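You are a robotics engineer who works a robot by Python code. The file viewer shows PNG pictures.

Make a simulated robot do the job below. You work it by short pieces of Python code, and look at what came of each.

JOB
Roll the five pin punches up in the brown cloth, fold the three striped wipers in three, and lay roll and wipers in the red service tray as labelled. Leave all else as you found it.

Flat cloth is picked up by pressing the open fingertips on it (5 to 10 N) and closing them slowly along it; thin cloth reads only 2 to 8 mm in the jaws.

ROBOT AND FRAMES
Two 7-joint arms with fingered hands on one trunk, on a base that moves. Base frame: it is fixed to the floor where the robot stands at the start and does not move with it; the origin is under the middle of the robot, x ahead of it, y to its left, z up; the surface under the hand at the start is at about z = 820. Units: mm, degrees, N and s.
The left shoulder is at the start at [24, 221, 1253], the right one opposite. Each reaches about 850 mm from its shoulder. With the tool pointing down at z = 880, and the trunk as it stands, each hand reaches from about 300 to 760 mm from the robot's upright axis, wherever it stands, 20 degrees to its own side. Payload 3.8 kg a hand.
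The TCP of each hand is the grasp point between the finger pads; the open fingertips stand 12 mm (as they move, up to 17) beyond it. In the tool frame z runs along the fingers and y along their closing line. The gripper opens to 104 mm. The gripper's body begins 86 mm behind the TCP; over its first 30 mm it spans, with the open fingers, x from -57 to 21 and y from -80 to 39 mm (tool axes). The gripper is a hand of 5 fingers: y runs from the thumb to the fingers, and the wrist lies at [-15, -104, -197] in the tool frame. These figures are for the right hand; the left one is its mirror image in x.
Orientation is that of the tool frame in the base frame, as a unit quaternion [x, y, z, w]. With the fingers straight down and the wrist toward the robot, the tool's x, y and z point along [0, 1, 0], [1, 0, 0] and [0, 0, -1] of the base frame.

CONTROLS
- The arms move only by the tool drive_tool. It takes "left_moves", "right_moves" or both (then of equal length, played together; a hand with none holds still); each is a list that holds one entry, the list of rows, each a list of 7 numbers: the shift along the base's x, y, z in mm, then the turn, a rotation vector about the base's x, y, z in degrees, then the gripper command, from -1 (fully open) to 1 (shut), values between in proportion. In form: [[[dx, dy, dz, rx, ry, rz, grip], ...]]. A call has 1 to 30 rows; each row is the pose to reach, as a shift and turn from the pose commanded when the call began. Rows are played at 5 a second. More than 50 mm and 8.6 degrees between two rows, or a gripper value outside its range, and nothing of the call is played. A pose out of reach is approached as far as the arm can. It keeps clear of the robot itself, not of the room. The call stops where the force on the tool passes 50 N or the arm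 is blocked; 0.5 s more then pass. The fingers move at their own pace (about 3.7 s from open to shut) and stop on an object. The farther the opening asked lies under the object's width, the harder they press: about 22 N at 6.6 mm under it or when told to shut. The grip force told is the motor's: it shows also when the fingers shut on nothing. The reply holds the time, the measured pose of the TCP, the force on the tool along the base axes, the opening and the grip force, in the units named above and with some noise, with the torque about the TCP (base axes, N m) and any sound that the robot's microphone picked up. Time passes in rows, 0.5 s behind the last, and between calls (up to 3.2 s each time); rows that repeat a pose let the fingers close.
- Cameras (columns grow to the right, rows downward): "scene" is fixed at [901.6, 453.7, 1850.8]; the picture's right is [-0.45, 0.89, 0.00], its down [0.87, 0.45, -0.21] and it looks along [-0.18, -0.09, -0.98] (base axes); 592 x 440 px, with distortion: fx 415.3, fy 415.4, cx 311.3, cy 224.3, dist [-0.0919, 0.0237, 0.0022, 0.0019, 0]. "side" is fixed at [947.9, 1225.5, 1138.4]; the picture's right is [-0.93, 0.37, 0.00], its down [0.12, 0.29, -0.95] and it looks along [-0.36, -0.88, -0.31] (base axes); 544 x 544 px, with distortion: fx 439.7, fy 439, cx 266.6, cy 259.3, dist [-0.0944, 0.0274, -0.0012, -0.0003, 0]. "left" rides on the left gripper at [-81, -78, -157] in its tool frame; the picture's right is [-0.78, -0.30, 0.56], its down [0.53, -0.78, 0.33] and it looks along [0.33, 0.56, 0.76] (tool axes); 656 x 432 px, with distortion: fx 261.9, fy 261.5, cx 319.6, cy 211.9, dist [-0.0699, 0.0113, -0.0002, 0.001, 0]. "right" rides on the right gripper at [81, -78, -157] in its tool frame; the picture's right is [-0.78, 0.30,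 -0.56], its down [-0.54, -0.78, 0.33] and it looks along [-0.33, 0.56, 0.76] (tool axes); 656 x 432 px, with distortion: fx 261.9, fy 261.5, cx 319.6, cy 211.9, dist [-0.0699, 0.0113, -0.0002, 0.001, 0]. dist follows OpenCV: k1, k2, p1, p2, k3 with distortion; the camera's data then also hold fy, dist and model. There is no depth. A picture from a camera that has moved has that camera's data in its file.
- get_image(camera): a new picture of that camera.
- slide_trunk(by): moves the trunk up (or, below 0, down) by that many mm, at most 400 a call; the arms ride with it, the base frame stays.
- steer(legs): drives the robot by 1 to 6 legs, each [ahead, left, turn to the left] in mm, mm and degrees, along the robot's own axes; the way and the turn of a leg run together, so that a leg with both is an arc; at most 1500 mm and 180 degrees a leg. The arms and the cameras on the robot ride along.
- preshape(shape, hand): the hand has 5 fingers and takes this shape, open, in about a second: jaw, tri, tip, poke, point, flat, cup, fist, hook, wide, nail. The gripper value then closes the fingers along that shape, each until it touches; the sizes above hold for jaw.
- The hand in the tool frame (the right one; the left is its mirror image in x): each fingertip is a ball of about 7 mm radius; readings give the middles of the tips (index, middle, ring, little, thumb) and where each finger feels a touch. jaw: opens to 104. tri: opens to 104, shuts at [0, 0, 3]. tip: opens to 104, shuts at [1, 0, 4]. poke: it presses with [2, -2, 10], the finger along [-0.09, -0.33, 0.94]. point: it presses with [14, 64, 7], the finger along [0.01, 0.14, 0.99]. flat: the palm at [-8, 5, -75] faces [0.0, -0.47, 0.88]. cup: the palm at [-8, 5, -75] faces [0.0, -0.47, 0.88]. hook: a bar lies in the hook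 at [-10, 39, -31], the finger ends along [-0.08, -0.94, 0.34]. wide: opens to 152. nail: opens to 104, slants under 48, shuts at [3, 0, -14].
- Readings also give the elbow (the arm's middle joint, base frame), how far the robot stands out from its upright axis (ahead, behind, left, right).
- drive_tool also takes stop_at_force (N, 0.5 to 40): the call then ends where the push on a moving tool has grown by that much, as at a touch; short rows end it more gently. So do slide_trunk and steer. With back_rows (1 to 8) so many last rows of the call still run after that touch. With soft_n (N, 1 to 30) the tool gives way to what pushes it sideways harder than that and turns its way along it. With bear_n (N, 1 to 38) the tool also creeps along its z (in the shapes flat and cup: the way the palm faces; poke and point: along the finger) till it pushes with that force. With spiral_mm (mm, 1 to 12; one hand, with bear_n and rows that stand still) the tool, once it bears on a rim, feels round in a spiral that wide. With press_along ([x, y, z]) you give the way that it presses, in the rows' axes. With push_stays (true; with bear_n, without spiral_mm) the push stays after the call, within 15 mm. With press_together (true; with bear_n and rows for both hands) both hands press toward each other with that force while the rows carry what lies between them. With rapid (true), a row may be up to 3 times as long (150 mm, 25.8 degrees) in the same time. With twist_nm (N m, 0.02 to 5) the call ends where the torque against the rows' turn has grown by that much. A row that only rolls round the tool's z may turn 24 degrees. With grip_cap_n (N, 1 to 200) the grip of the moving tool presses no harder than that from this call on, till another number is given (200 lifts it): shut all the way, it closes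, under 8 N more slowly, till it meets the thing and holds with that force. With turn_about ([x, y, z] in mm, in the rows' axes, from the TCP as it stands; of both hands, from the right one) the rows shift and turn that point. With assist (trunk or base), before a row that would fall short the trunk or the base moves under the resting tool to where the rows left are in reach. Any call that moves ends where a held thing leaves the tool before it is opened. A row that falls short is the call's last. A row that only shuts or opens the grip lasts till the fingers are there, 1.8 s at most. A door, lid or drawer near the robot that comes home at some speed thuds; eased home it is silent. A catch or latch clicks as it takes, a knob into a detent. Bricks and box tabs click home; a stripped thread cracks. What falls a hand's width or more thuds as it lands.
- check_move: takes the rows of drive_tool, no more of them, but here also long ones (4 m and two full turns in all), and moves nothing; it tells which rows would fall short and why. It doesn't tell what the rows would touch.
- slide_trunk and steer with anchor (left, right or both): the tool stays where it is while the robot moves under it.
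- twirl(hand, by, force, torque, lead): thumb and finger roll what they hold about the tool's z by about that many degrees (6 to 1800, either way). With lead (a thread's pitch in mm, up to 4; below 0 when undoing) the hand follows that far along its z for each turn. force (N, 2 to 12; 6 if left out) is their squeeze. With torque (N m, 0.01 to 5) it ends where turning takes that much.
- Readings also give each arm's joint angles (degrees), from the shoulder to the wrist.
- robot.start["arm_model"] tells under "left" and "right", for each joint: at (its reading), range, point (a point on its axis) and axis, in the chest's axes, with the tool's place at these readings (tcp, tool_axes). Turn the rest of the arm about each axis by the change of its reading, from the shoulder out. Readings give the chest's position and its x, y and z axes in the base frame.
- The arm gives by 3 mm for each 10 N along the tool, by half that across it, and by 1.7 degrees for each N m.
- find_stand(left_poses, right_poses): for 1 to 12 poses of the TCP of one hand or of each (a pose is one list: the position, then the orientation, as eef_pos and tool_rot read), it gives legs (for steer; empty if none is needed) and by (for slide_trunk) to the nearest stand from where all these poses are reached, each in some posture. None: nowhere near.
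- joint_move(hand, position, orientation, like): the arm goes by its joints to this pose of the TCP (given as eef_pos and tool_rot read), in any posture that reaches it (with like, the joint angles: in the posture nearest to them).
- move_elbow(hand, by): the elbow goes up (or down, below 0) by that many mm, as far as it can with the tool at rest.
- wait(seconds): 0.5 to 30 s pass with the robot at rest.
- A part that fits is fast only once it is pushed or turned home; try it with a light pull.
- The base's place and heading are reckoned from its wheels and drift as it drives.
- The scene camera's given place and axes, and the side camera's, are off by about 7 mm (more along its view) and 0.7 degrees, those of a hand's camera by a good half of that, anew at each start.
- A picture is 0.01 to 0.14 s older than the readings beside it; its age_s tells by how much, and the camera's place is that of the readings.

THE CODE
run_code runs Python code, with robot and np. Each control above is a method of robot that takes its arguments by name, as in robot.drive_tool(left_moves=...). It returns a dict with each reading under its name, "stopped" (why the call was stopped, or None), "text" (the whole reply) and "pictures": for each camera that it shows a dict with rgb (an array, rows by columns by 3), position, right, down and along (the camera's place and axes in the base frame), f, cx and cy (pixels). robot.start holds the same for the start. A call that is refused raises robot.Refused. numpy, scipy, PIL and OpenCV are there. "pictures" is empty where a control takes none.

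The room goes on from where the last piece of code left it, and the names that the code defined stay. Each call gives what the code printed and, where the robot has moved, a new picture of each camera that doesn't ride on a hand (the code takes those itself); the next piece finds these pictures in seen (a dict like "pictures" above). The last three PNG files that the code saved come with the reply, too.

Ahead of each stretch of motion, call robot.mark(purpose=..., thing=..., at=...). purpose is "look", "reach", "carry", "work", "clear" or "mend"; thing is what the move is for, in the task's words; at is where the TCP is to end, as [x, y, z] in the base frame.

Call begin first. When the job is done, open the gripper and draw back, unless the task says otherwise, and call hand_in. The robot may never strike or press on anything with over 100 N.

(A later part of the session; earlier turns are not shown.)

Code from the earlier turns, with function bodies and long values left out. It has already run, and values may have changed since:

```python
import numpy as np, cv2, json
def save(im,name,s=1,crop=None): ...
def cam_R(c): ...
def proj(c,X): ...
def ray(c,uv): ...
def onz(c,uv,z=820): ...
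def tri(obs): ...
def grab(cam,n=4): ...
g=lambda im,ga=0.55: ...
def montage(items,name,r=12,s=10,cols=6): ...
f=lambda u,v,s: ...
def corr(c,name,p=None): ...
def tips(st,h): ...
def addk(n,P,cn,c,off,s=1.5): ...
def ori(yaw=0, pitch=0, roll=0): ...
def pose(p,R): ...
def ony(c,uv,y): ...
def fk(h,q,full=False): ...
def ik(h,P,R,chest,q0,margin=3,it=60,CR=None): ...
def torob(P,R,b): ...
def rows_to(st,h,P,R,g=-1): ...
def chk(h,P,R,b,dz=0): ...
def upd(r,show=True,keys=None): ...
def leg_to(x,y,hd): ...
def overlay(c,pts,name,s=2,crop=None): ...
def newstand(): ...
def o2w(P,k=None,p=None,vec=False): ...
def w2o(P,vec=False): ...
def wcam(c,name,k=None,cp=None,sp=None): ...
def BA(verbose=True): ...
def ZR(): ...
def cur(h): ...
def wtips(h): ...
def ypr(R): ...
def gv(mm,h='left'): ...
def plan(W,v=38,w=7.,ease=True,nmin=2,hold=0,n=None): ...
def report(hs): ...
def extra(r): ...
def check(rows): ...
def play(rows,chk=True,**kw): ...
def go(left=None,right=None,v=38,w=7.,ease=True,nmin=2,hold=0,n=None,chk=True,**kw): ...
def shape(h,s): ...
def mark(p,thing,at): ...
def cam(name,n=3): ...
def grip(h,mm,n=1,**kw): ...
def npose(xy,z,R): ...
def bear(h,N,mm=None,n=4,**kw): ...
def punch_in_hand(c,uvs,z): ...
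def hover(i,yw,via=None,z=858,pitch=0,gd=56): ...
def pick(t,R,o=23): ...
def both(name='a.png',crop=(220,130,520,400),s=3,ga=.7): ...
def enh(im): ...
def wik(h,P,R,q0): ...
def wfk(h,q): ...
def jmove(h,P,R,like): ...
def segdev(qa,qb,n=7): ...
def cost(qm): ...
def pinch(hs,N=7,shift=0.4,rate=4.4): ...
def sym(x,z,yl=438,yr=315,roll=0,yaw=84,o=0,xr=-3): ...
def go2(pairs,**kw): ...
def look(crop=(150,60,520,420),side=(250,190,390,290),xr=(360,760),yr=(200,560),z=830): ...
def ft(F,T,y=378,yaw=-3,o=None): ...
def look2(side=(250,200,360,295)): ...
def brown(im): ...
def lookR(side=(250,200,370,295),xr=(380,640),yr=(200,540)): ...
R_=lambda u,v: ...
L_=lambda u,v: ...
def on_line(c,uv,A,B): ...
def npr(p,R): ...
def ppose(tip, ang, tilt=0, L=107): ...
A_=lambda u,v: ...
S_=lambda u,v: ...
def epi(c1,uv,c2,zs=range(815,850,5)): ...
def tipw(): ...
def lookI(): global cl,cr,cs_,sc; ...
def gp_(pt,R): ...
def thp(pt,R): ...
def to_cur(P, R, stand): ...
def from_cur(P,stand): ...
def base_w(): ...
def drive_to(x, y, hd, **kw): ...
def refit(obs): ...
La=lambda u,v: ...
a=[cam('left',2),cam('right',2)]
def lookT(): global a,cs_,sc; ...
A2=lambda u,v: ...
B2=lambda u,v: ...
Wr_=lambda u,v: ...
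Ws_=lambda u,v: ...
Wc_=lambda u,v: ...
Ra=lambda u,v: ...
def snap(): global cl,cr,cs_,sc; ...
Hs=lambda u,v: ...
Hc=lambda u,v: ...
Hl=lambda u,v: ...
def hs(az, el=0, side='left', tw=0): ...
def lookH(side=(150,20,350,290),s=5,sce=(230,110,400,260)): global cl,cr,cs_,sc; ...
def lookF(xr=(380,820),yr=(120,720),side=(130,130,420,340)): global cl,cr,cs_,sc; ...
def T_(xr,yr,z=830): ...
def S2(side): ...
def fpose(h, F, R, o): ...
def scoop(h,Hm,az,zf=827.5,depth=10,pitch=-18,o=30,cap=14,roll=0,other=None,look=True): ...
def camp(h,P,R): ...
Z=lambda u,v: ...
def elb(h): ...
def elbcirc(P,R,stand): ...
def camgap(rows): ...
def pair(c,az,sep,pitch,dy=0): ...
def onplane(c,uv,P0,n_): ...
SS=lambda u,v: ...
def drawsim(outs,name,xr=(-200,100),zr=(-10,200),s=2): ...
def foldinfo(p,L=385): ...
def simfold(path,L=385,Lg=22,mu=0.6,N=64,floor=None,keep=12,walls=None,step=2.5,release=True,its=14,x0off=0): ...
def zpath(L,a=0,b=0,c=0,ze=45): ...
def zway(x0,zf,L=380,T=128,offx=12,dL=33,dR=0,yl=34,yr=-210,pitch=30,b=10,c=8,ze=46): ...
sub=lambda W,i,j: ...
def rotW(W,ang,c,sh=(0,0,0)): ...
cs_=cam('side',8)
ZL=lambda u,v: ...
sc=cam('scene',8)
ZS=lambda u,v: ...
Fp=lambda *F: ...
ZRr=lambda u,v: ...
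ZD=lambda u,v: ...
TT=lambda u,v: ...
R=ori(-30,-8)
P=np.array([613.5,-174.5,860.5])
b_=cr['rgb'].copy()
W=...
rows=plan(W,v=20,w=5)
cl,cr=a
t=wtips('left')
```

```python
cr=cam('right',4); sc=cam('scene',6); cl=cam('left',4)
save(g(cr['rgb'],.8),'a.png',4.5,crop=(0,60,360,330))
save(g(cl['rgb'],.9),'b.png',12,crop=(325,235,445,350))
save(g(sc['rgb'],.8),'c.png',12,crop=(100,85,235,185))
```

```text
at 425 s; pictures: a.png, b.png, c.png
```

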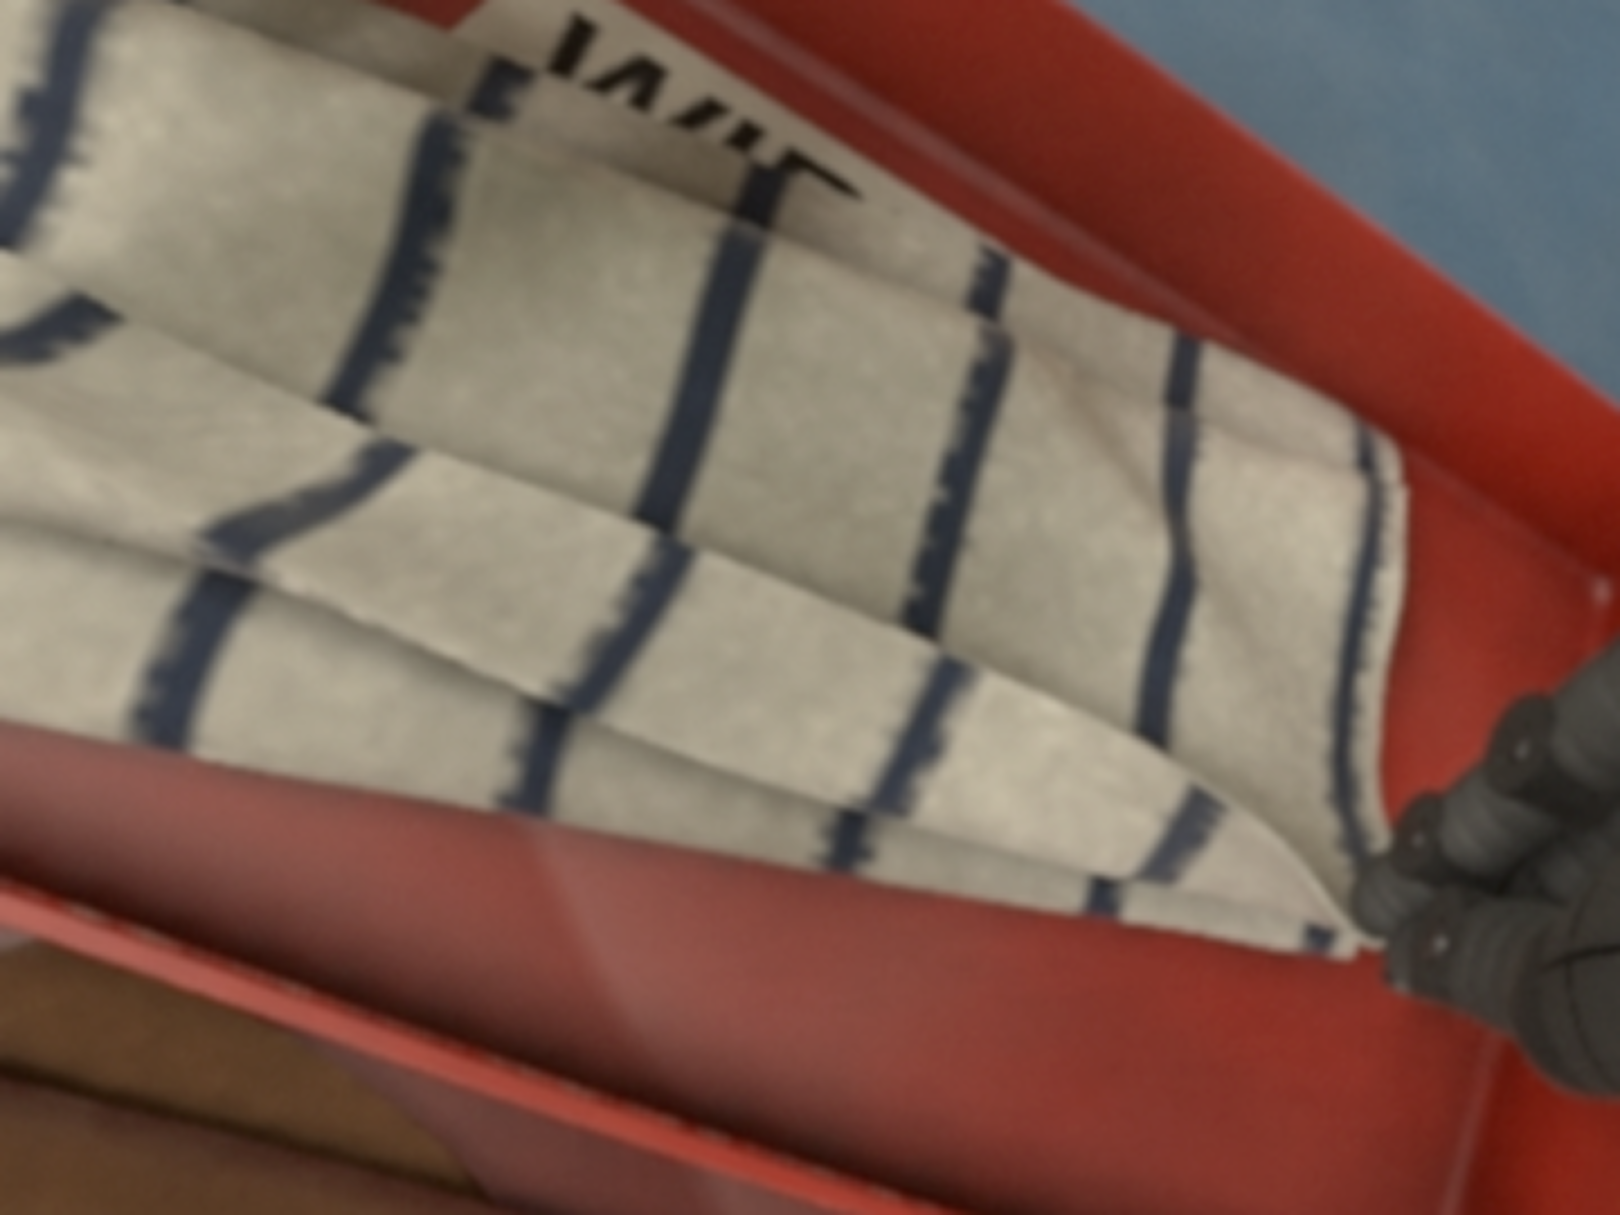

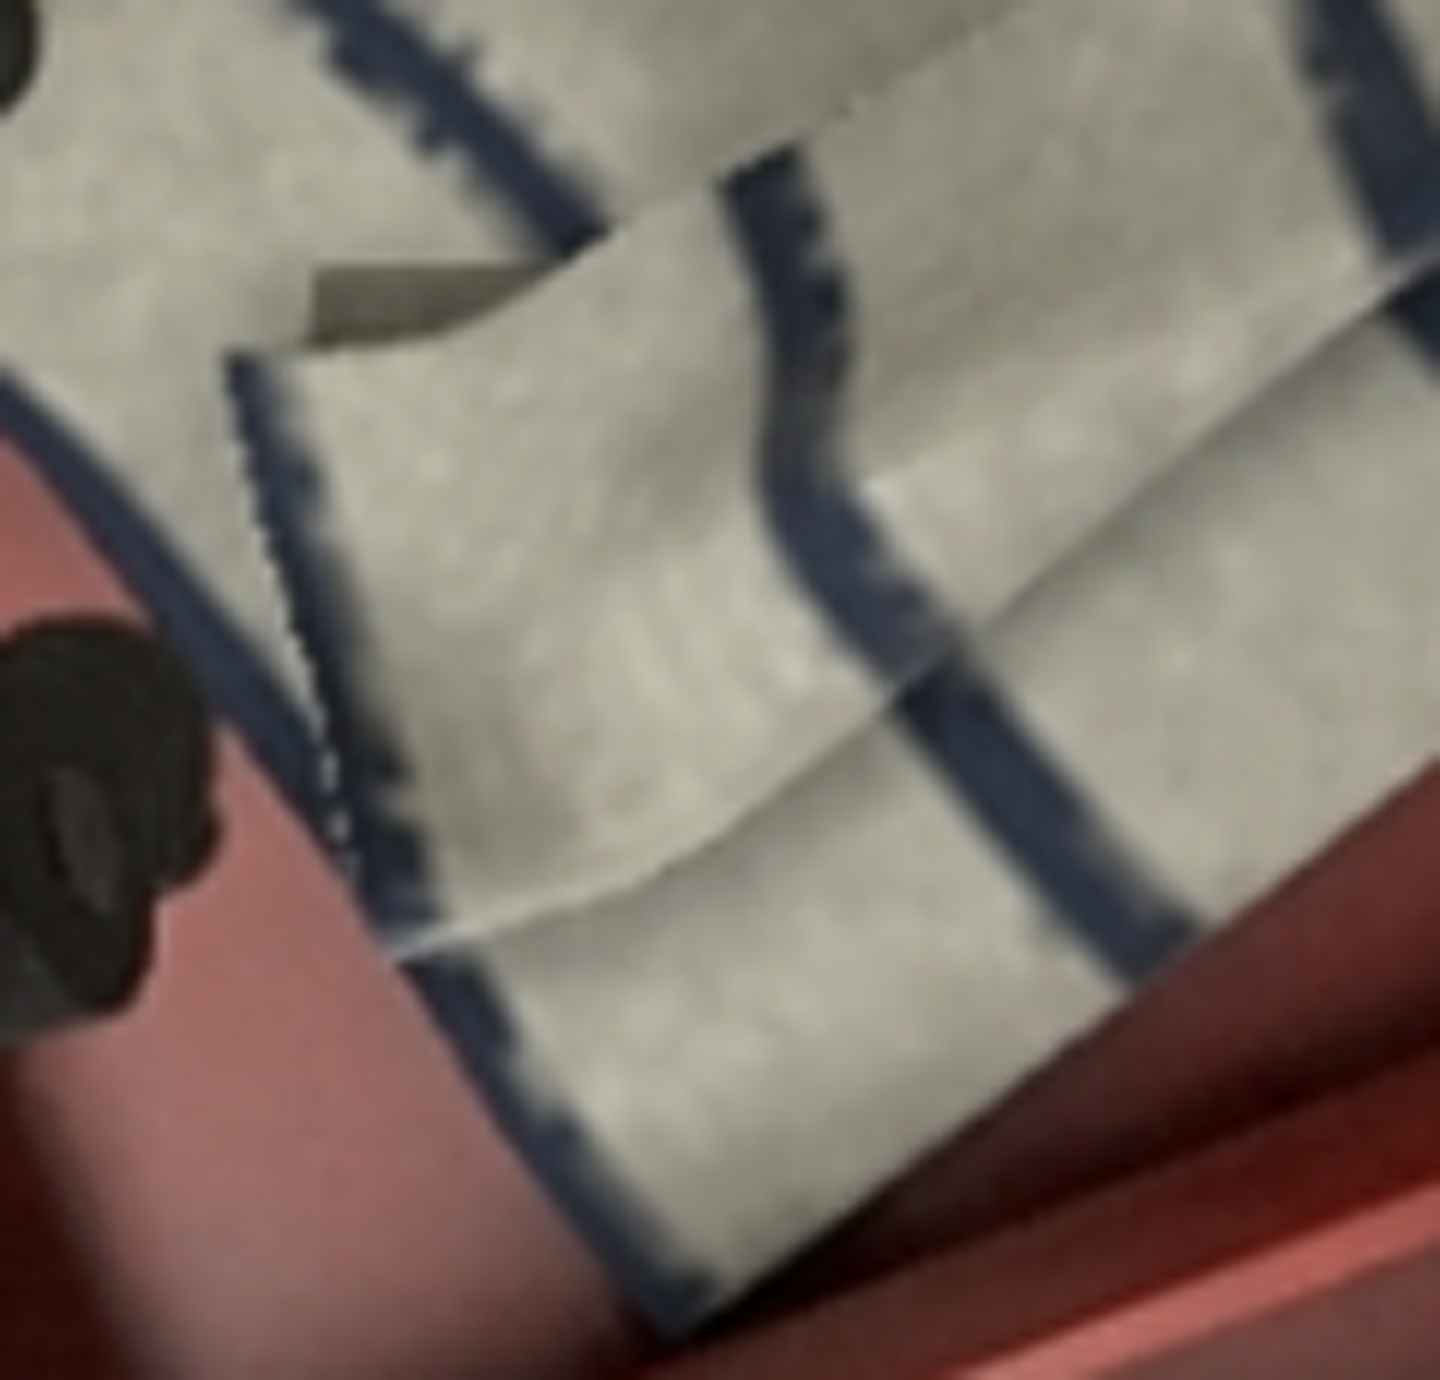

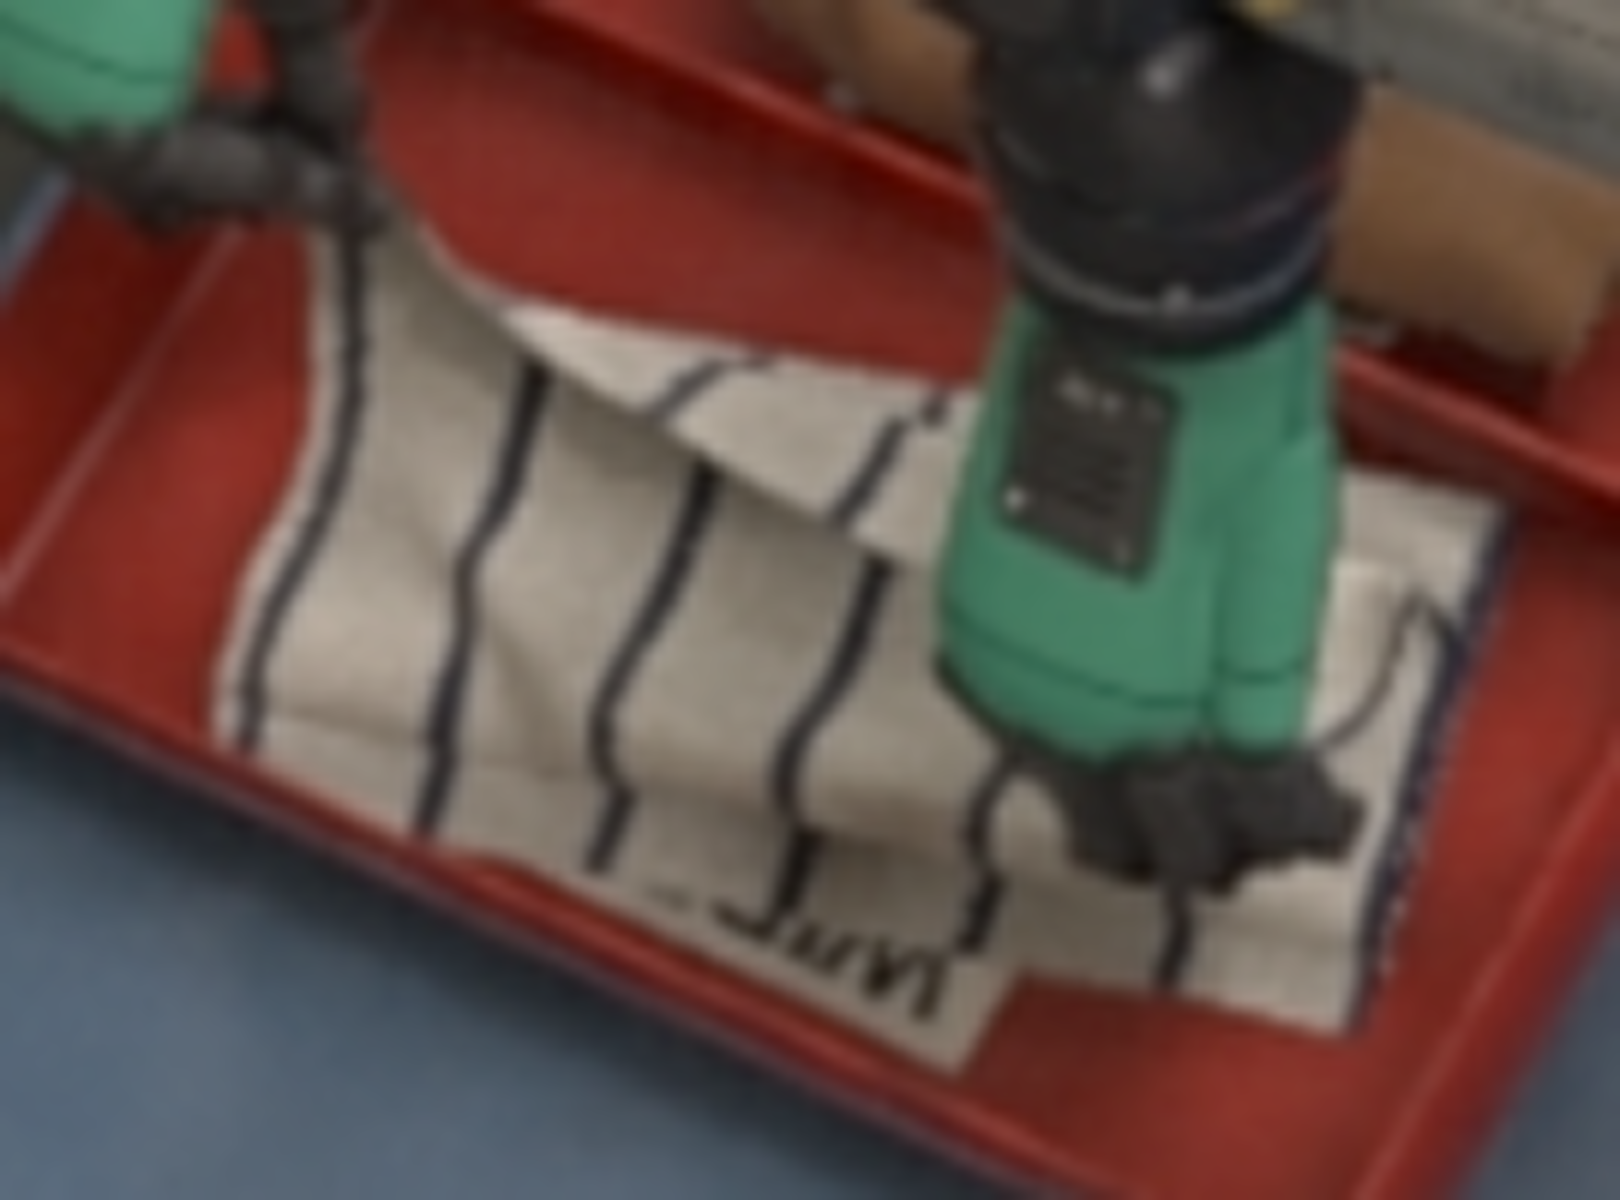

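```python
ZL=lambda u,v:(325+(u+.5)/12-.5,235+(v+.5)/12-.5); ZS=lambda u,v:(100+(u+.5)/12-.5,85+(v+.5)/12-.5); ZRr=lambda u,v:((u+.5)/4.5-.5,60+(v+.5)/4.5-.5)
print('corner',tri([(cl,ZL(228,355)),(sc,ZS(1315,755))]),[onz(cl,ZL(228,355),z) for z in (835,840,845)])
print('fold',tri([(cl,ZL(400,955)),(sc,ZS(1415,595))]))
print('s6',tri([(cl,ZL(757,165)),(cr,ZRr(100,305))]))
print([ (proj(sc,onz(cl,ZL(228,355),z))-[100,85]+.5)*12 for z in (835,840,845,850)])
```

```text
corner (array([632.3,  25.4, 838.3]), [array([-0. , -0.1]), array([ 0., -0.])]) [array([632.7,  26.8, 835. ]), array([631.9,  24.8, 840. ]), array([631.1,  22.8, 845. ])]
fold (array([590.8,  30.2, 846. ]), [array([-0.3, -2. ]), array([ 0.4, -0.4])])
s6 (array([627.3, -13.5, 824.6]), [array([-0. , -0.4]), array([-0.6,  0.2])])
[array([1323.9,  765.2]), array([1312.5,  749.5]), array([1301. ,  733.6]), array([1289.4,  717.6])]
at 425 s; pictures: none, as the robot has not moved
```

```python
R=ori(0,-17)
Fl=lambda x,y,z,o,R_=None:(fpose('left',(x,y,z),R_ or R,o),R_ or R,o)
mark('mend','white wiper corner',Fl(618,28,844,0)[0])
go(left=[Fl(650,29,855,52),Fl(647,29,831.5,54),Fl(631,28.5,832,44),Fl(620,28,842,32)],v=7,w=5)
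cl=cam('left',2); t=wtips('left'); print(t[[0,1,4]])
overlay(dict(cl,rgb=g(cl['rgb'],.7)),{'i':t[0],'m':t[1],'t':t[4]},'a.png',7,crop=(260,190,440,350))
cs_=cam('side',4); save(g(cs_['rgb'],.6),'c.png',14,crop=(170,170,250,230))
```

```text
> left joints allow a turn about the tool's z of: [70.0, -100.0]
left W [598.8  27.4 852.5] ypr [ -0.2 -17.2  -0.2] F [-0.2, 0.4, -0.1] open 34.2 gf 8.5 q [76, 36, -99, 97, 54, -78, 104] elb [ 576.  362. 1173.]
[[619.4  21.2 842.4]
 [620.5  38.6 842.2]
 [579.1  27.5 856.2]]
at 427 s; pictures: scene, side, a.png, c.png
```

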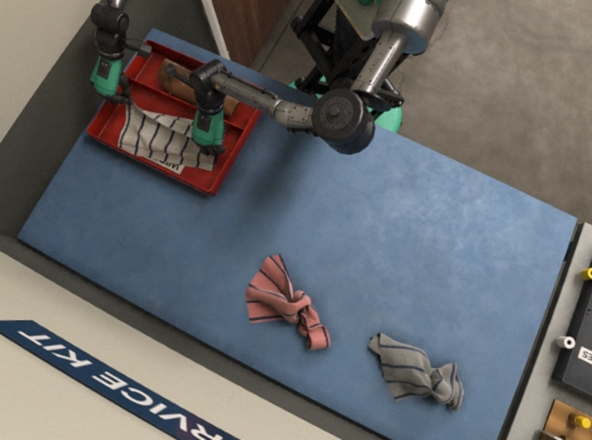

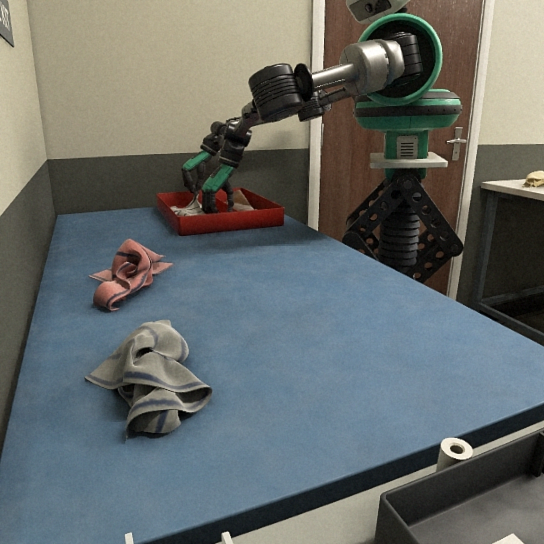

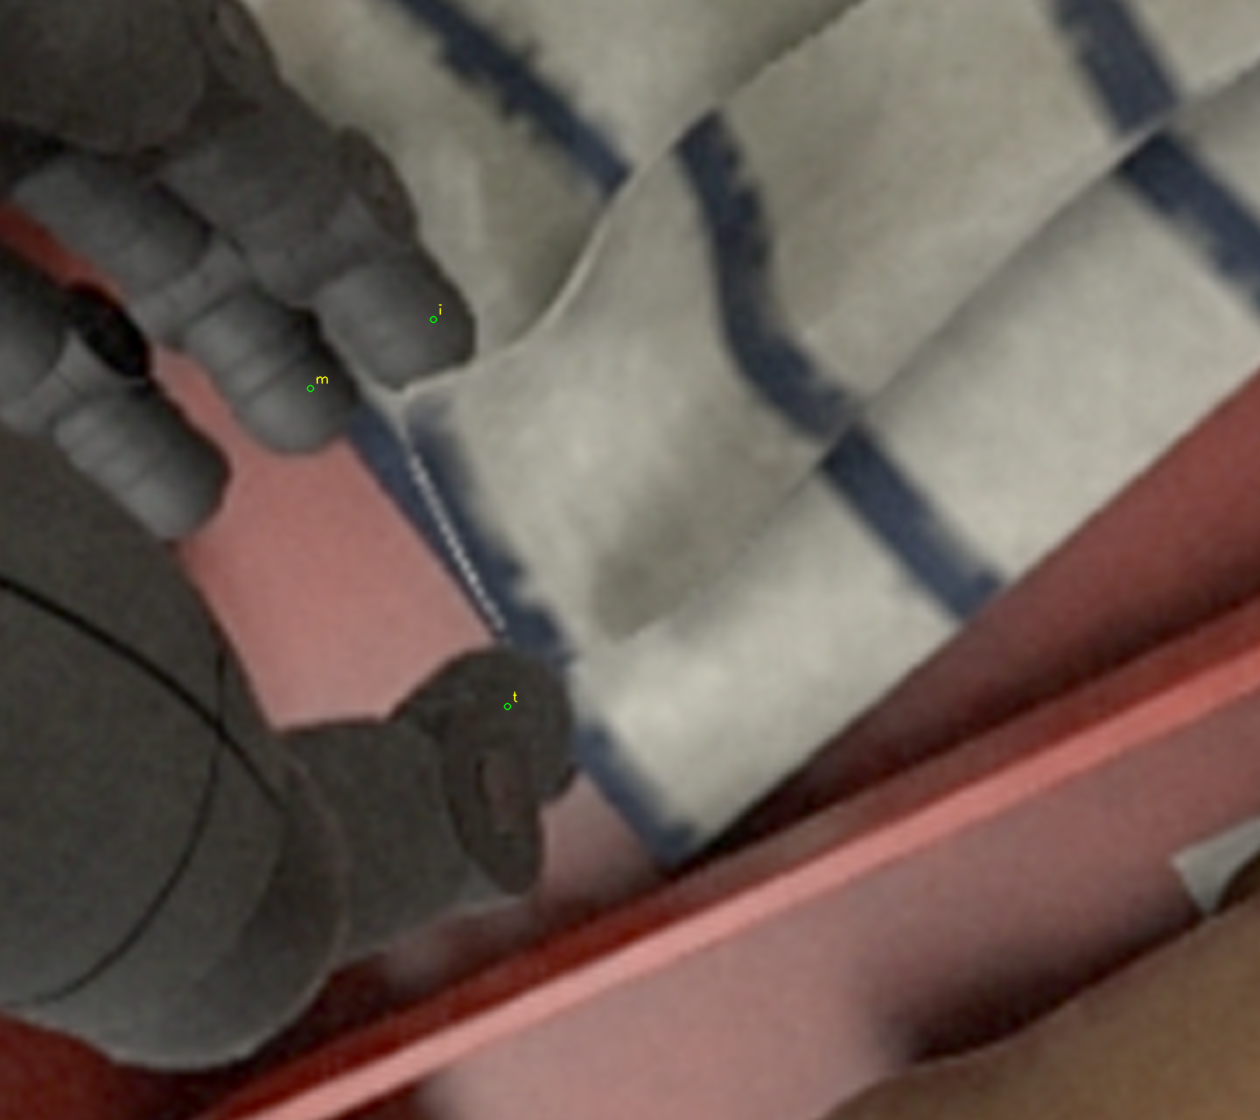

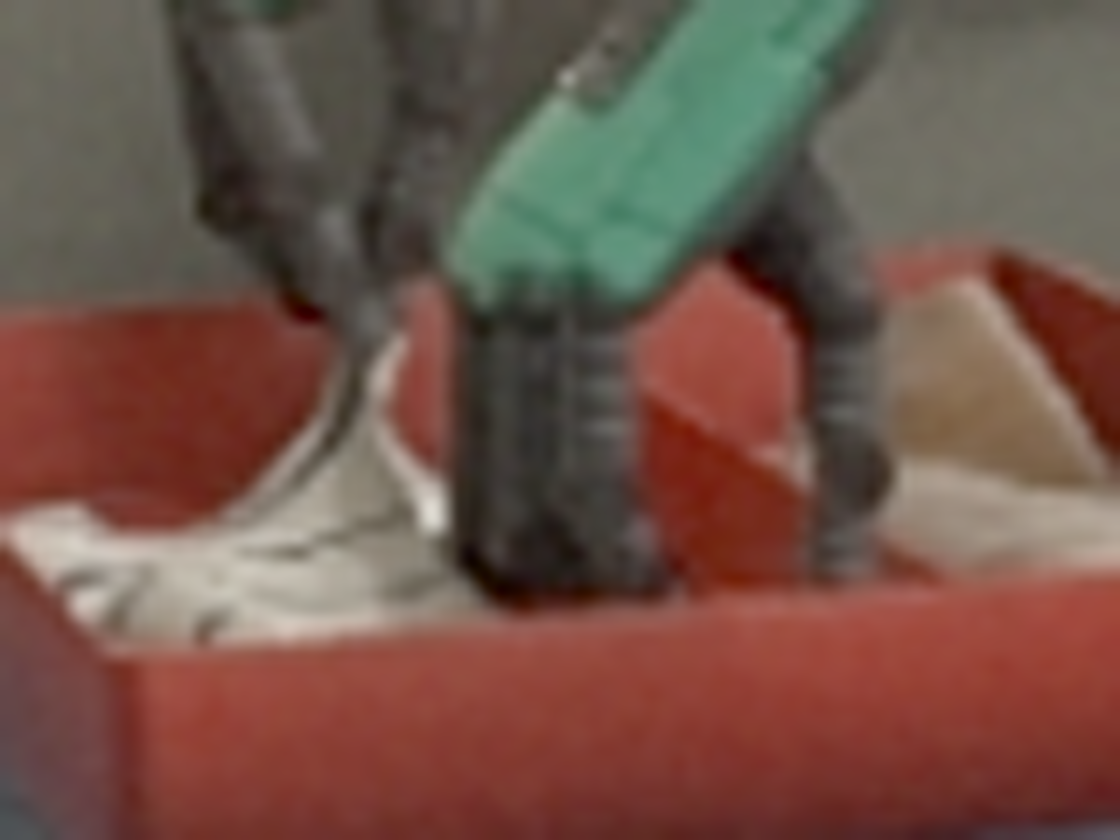

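```python
R2=ori(8,-17)
go(left=[Fl(623,25,836,30,R2),Fl(612,22.5,836,22,R2)],v=5,w=4,ease=False)
cl=cam('left',1); b_=cl['rgb'].copy()
go(left=[Fl(610,22.5,839,0,R2)],n=6,ease=False,hold=4,grip_cap_n=14)
cl=cam('left',1)
save(np.hstack([g(b_,.7)[190:350,260:440],g(cl['rgb'],.7)[190:350,260:440]]),'a.png',5)
```

```text
> left joints allow a turn about the tool's z of: [70.0, -100.0]
left W [596.4  20.2 845.1] ypr [  8.1 -16.8   0. ] F [-0.1, 0.3, 0.1] open 19.8 gf 0.0 q [74, 32, -98, 94, 53, -81, 112] elb [ 572.  348. 1164.]
  > left_mean force: [-0.38, 0.48, -0.12]
  > right_mean force: [0.39, -0.4, -0.06]
  > left joints allow a turn about the tool's z of: [70.0, -90.0]
left W [604.2  22.2 844.8] ypr [  8.1 -16.8   0. ] F [-0.4, 0.3, 0.0] open 0.0 gf 14.3 q [74, 33, -98, 93, 53, -80, 111] elb [ 572.  350. 1164.]
at 432 s; pictures: scene, side, a.png
```

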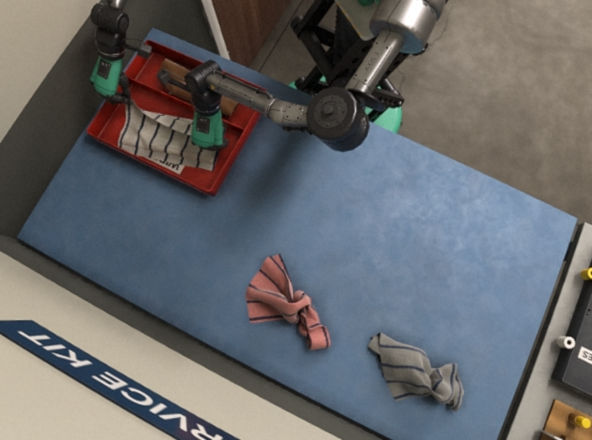

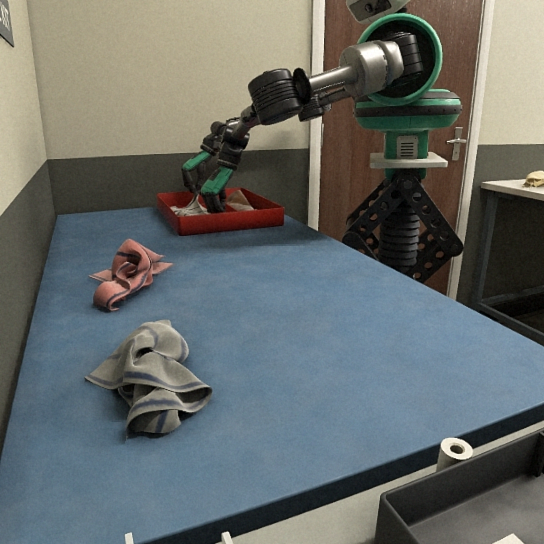

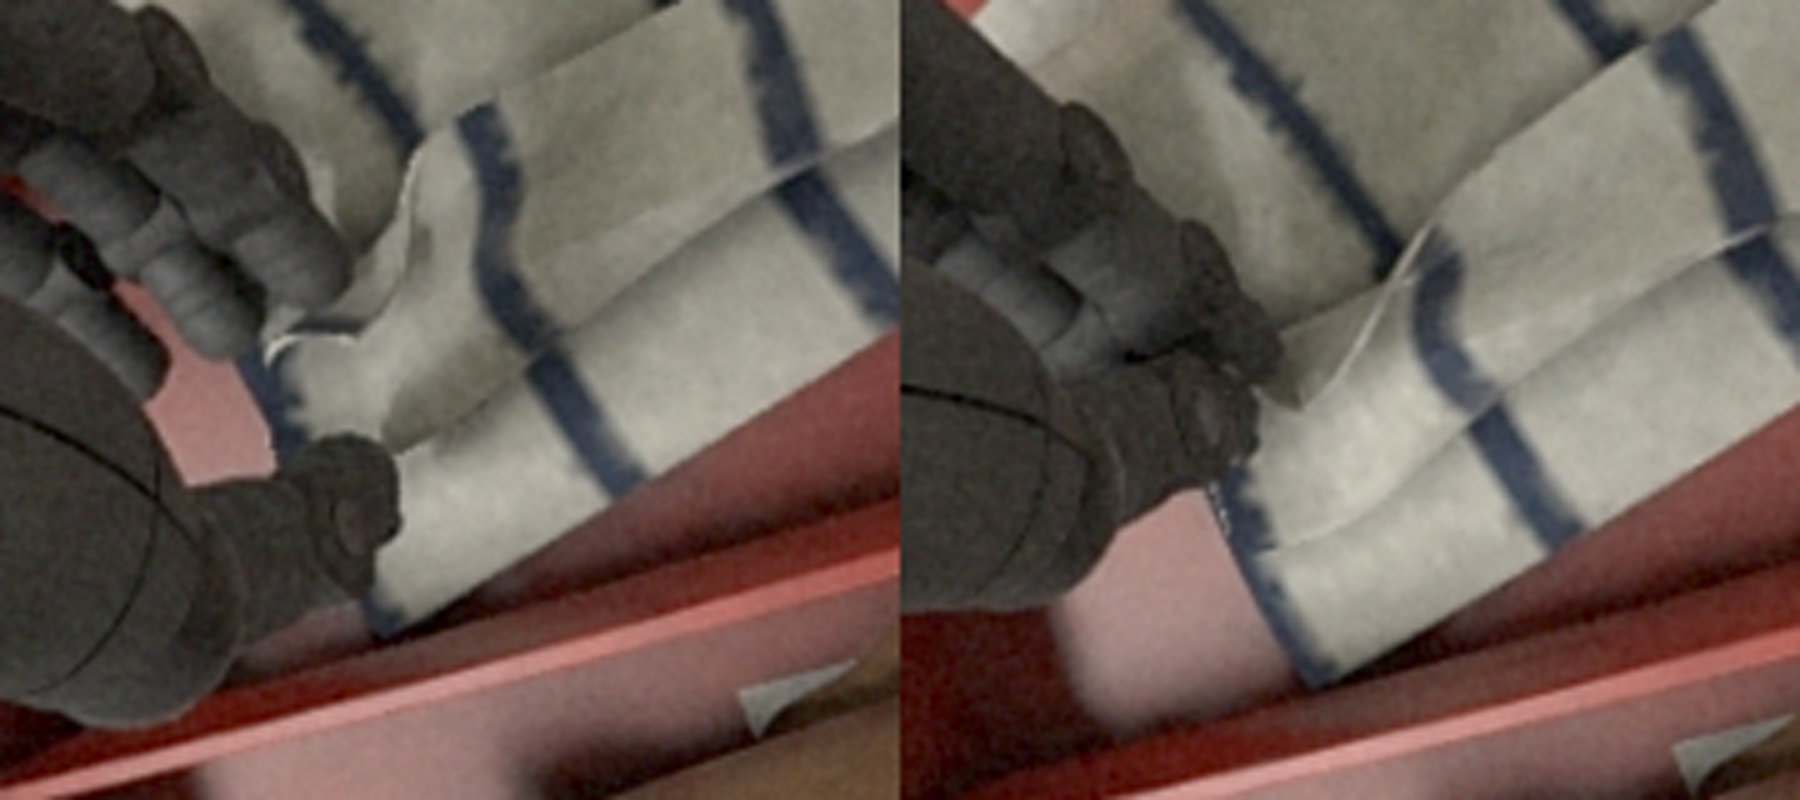

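```python
mark('mend','white wiper',[650,-215,1000])
go(left=[([622,26,910],ori(3,-5),None),([650,30,995],ori(0,8),None)],right=[([628,-220,925],ori(0,0),None),([650,-215,1000],ori(0,8),None)],v=22,w=5)
lookT()
save(g(cs_['rgb'],.55),'c.png',9,crop=(150,110,290,240))
save(g(sc['rgb'],.7),'b.png',8,crop=(50,50,240,200))
```

```text
> left joints allow a turn about the tool's z of: [250.0, -80.0]
  > right joints allow a turn about the tool's z of: [110.0, -50.0]
left W [650.2  30.4 994.9] ypr [-0.   7.5  0.2] F [-0.3, -0.6, 0.5] open 0.0 gf 13.6 q [91, 38, -100, 110, 43, -95, 110] elb [ 586.  368. 1236.]
right W [ 650.3 -215.7  999.9] ypr [-0.1  8.2  0. ] F [0.4, -0.7, -0.5] open 0.0 gf 14.3 q [80, 30, -81, 72, 72, -44, 9] elb [ 196. -238. 1193.]
at 435 s; pictures: scene, side, a.png, c.png, b.png
```

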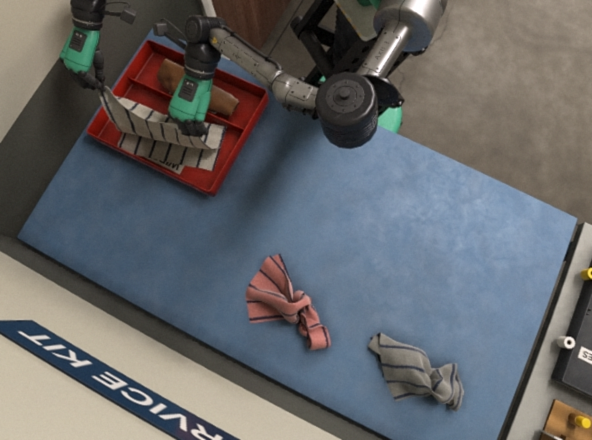

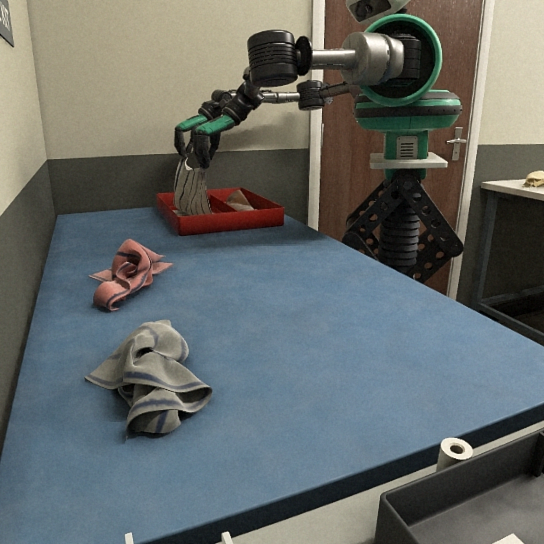

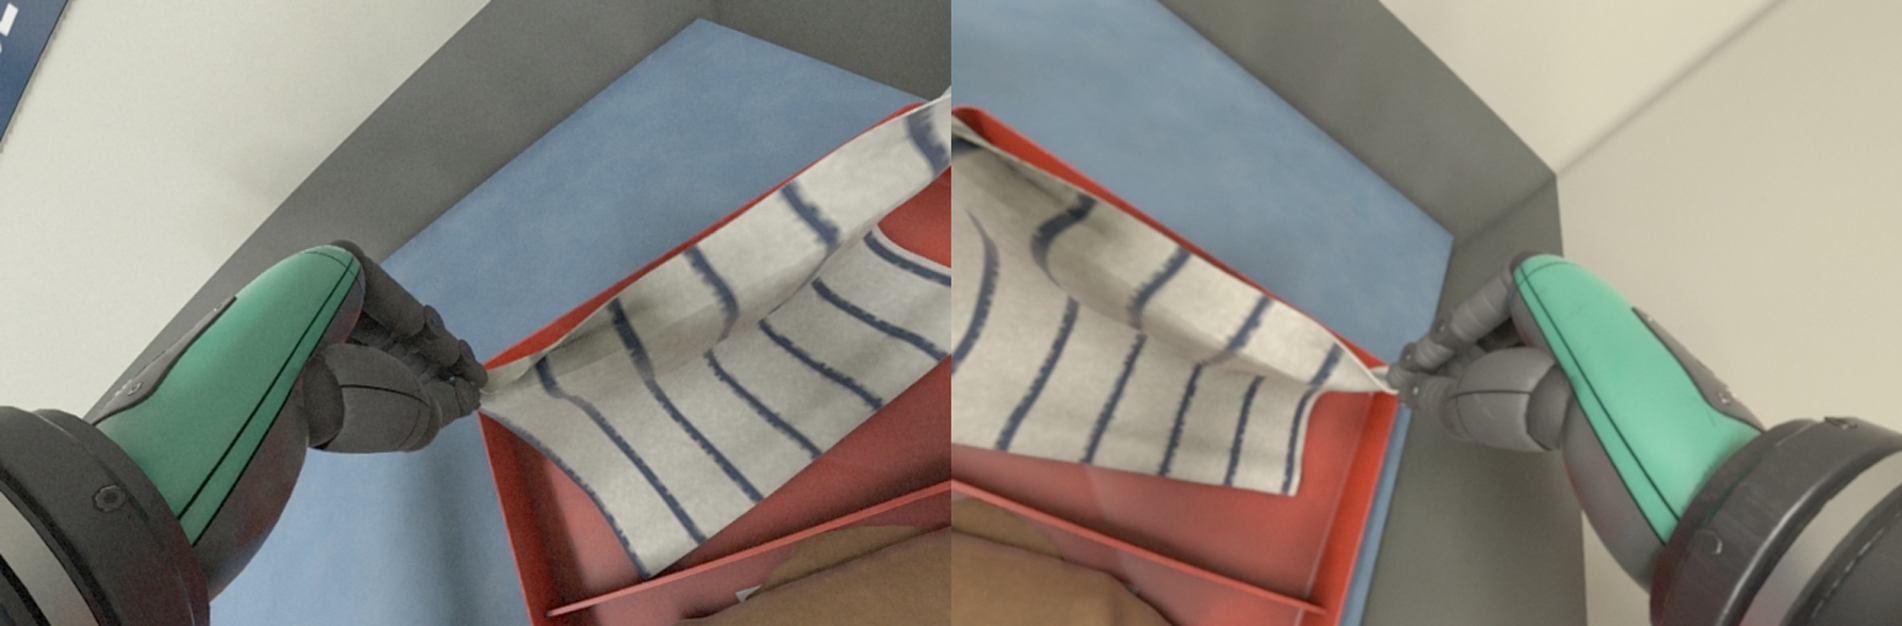

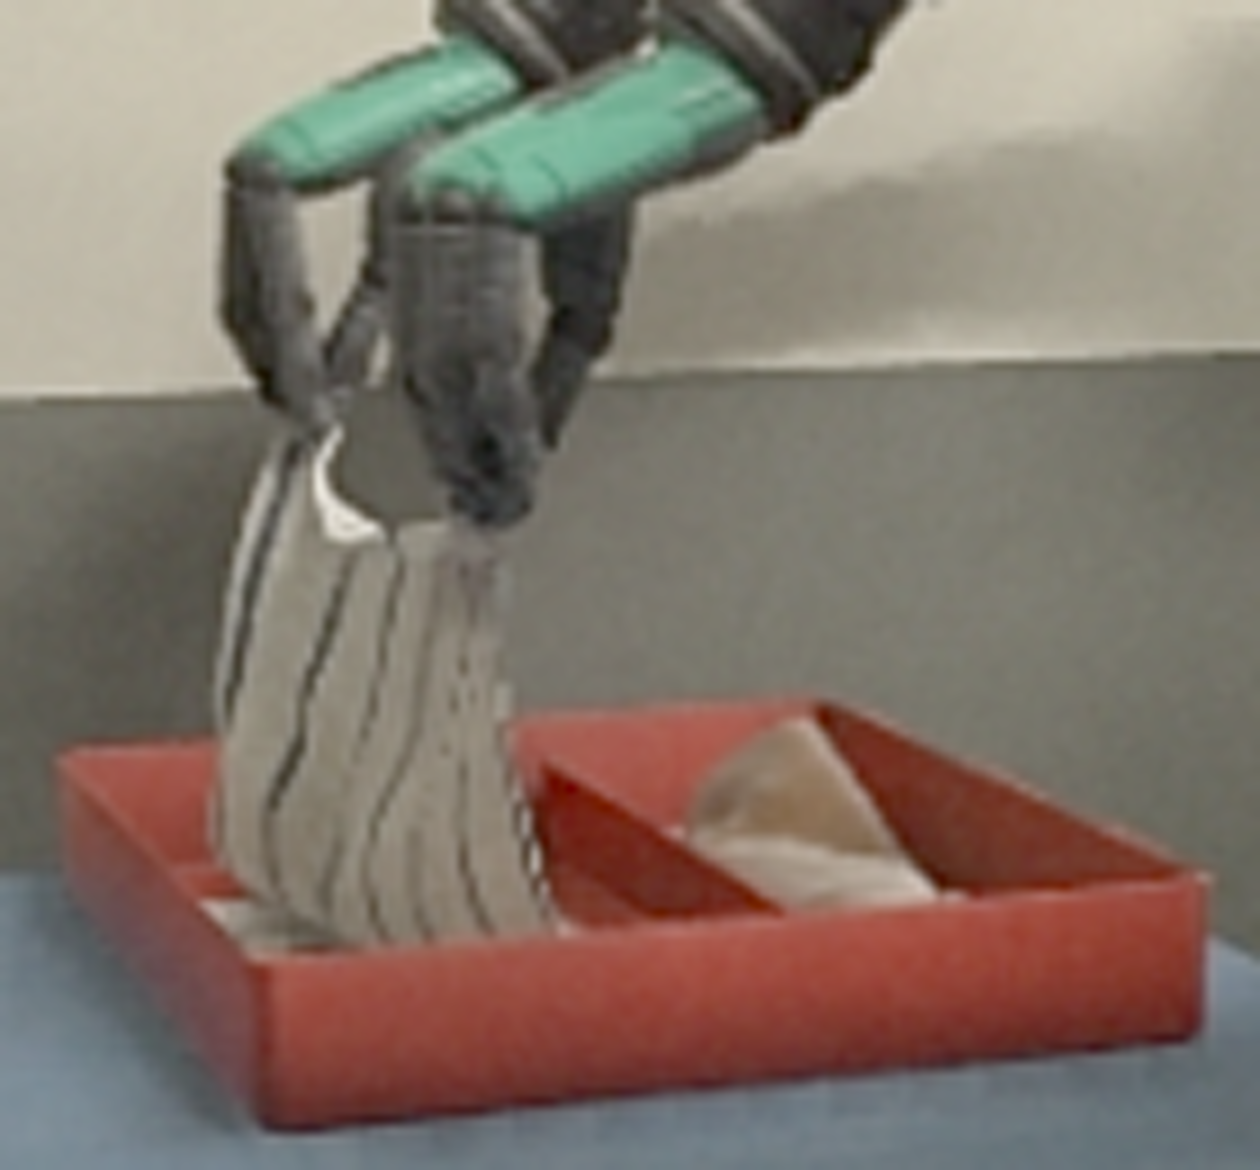

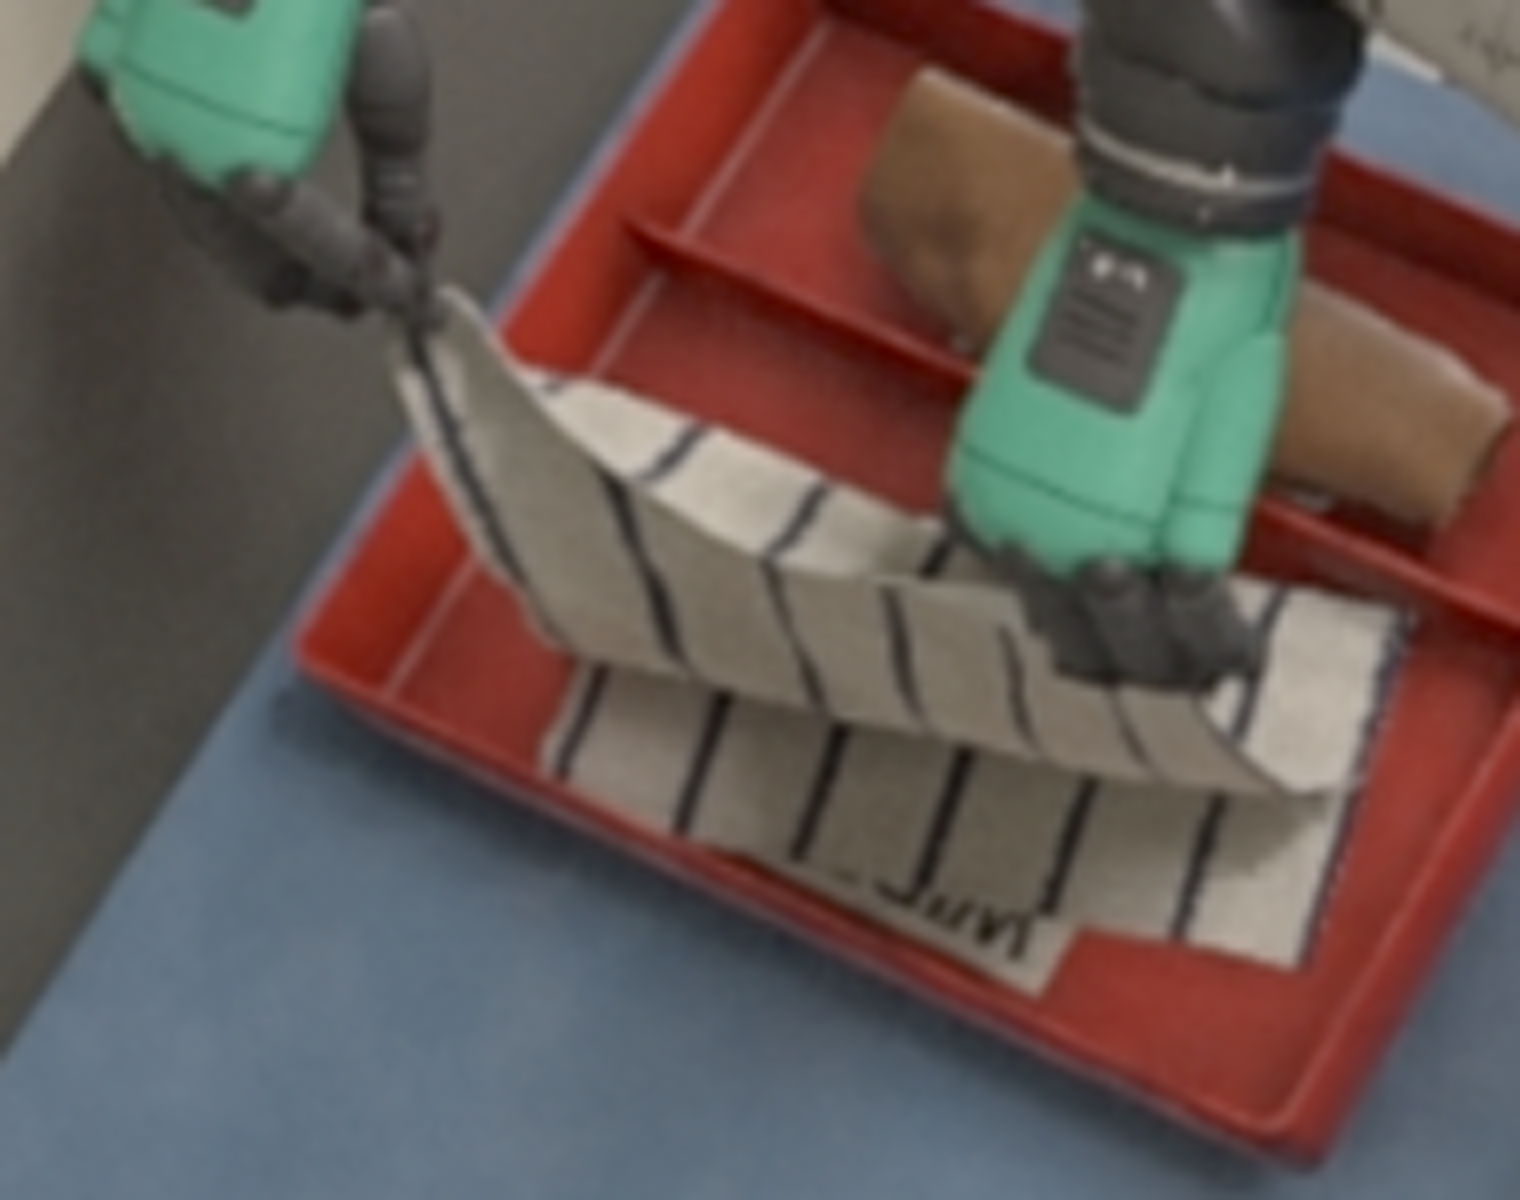

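```python
W={'left':[([640,34,1100],ori(0,18),None),([605,37,1200],ori(0,24),None),([588,37,1222],ori(0,25),None)],'right':[([640,-217,1100],ori(0,18),None),([605,-218,1200],ori(0,24),None),([588,-218,1222],ori(0,25),None)]}
rows=plan(W,v=17,w=5); print(check(rows),camgap(rows)[0].min(), elbcirc([588,-218,1222],ori(0,25),base_w()),elbcirc([640,-218,1100],ori(0,18),base_w()))
mark('mend','white wiper',[588,-218,1222])
play(rows)
snap()
save(np.hstack([g(cl['rgb'],.7),g(cr['rgb'],.7)]),'a.png',1.45)
save(g(cs_['rgb'],.6),'c.png',6,crop=(130,50,310,250))
save(g(sc['rgb'],.7),'b.png',6,crop=(0,0,260,200))
```

```text
every row is in reach 84.0 (np.float64(284.4539393653336), array([ 161.7, -238.1, 1140.9])) (np.float64(302.73201578024805), array([ 151.9, -257.3, 1248.9]))
  > left joints allow a turn about the tool's z of: [270.0, -80.0]
  > right joints allow a turn about the tool's z of: [170.0, -110.0]
left W [ 589.    36.5 1222.3] ypr [-0.2 25.3  0.1] F [0.1, -0.4, 0.0] open 0.0 gf 14.4 q [136, 28, -110, 121, 69, -104, 117] elb [ 525.  356. 1429.]
right W [ 587.9 -217.  1221.6] ypr [-0.  24.6  0.2] F [0.5, -0.4, -0.4] open 0.0 gf 14.1 q [91, 50, -70, 98, 76, -48, 17] elb [ 109. -279. 1254.]
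at 441 s; pictures: scene, side, a.png, c.png, b.png
```

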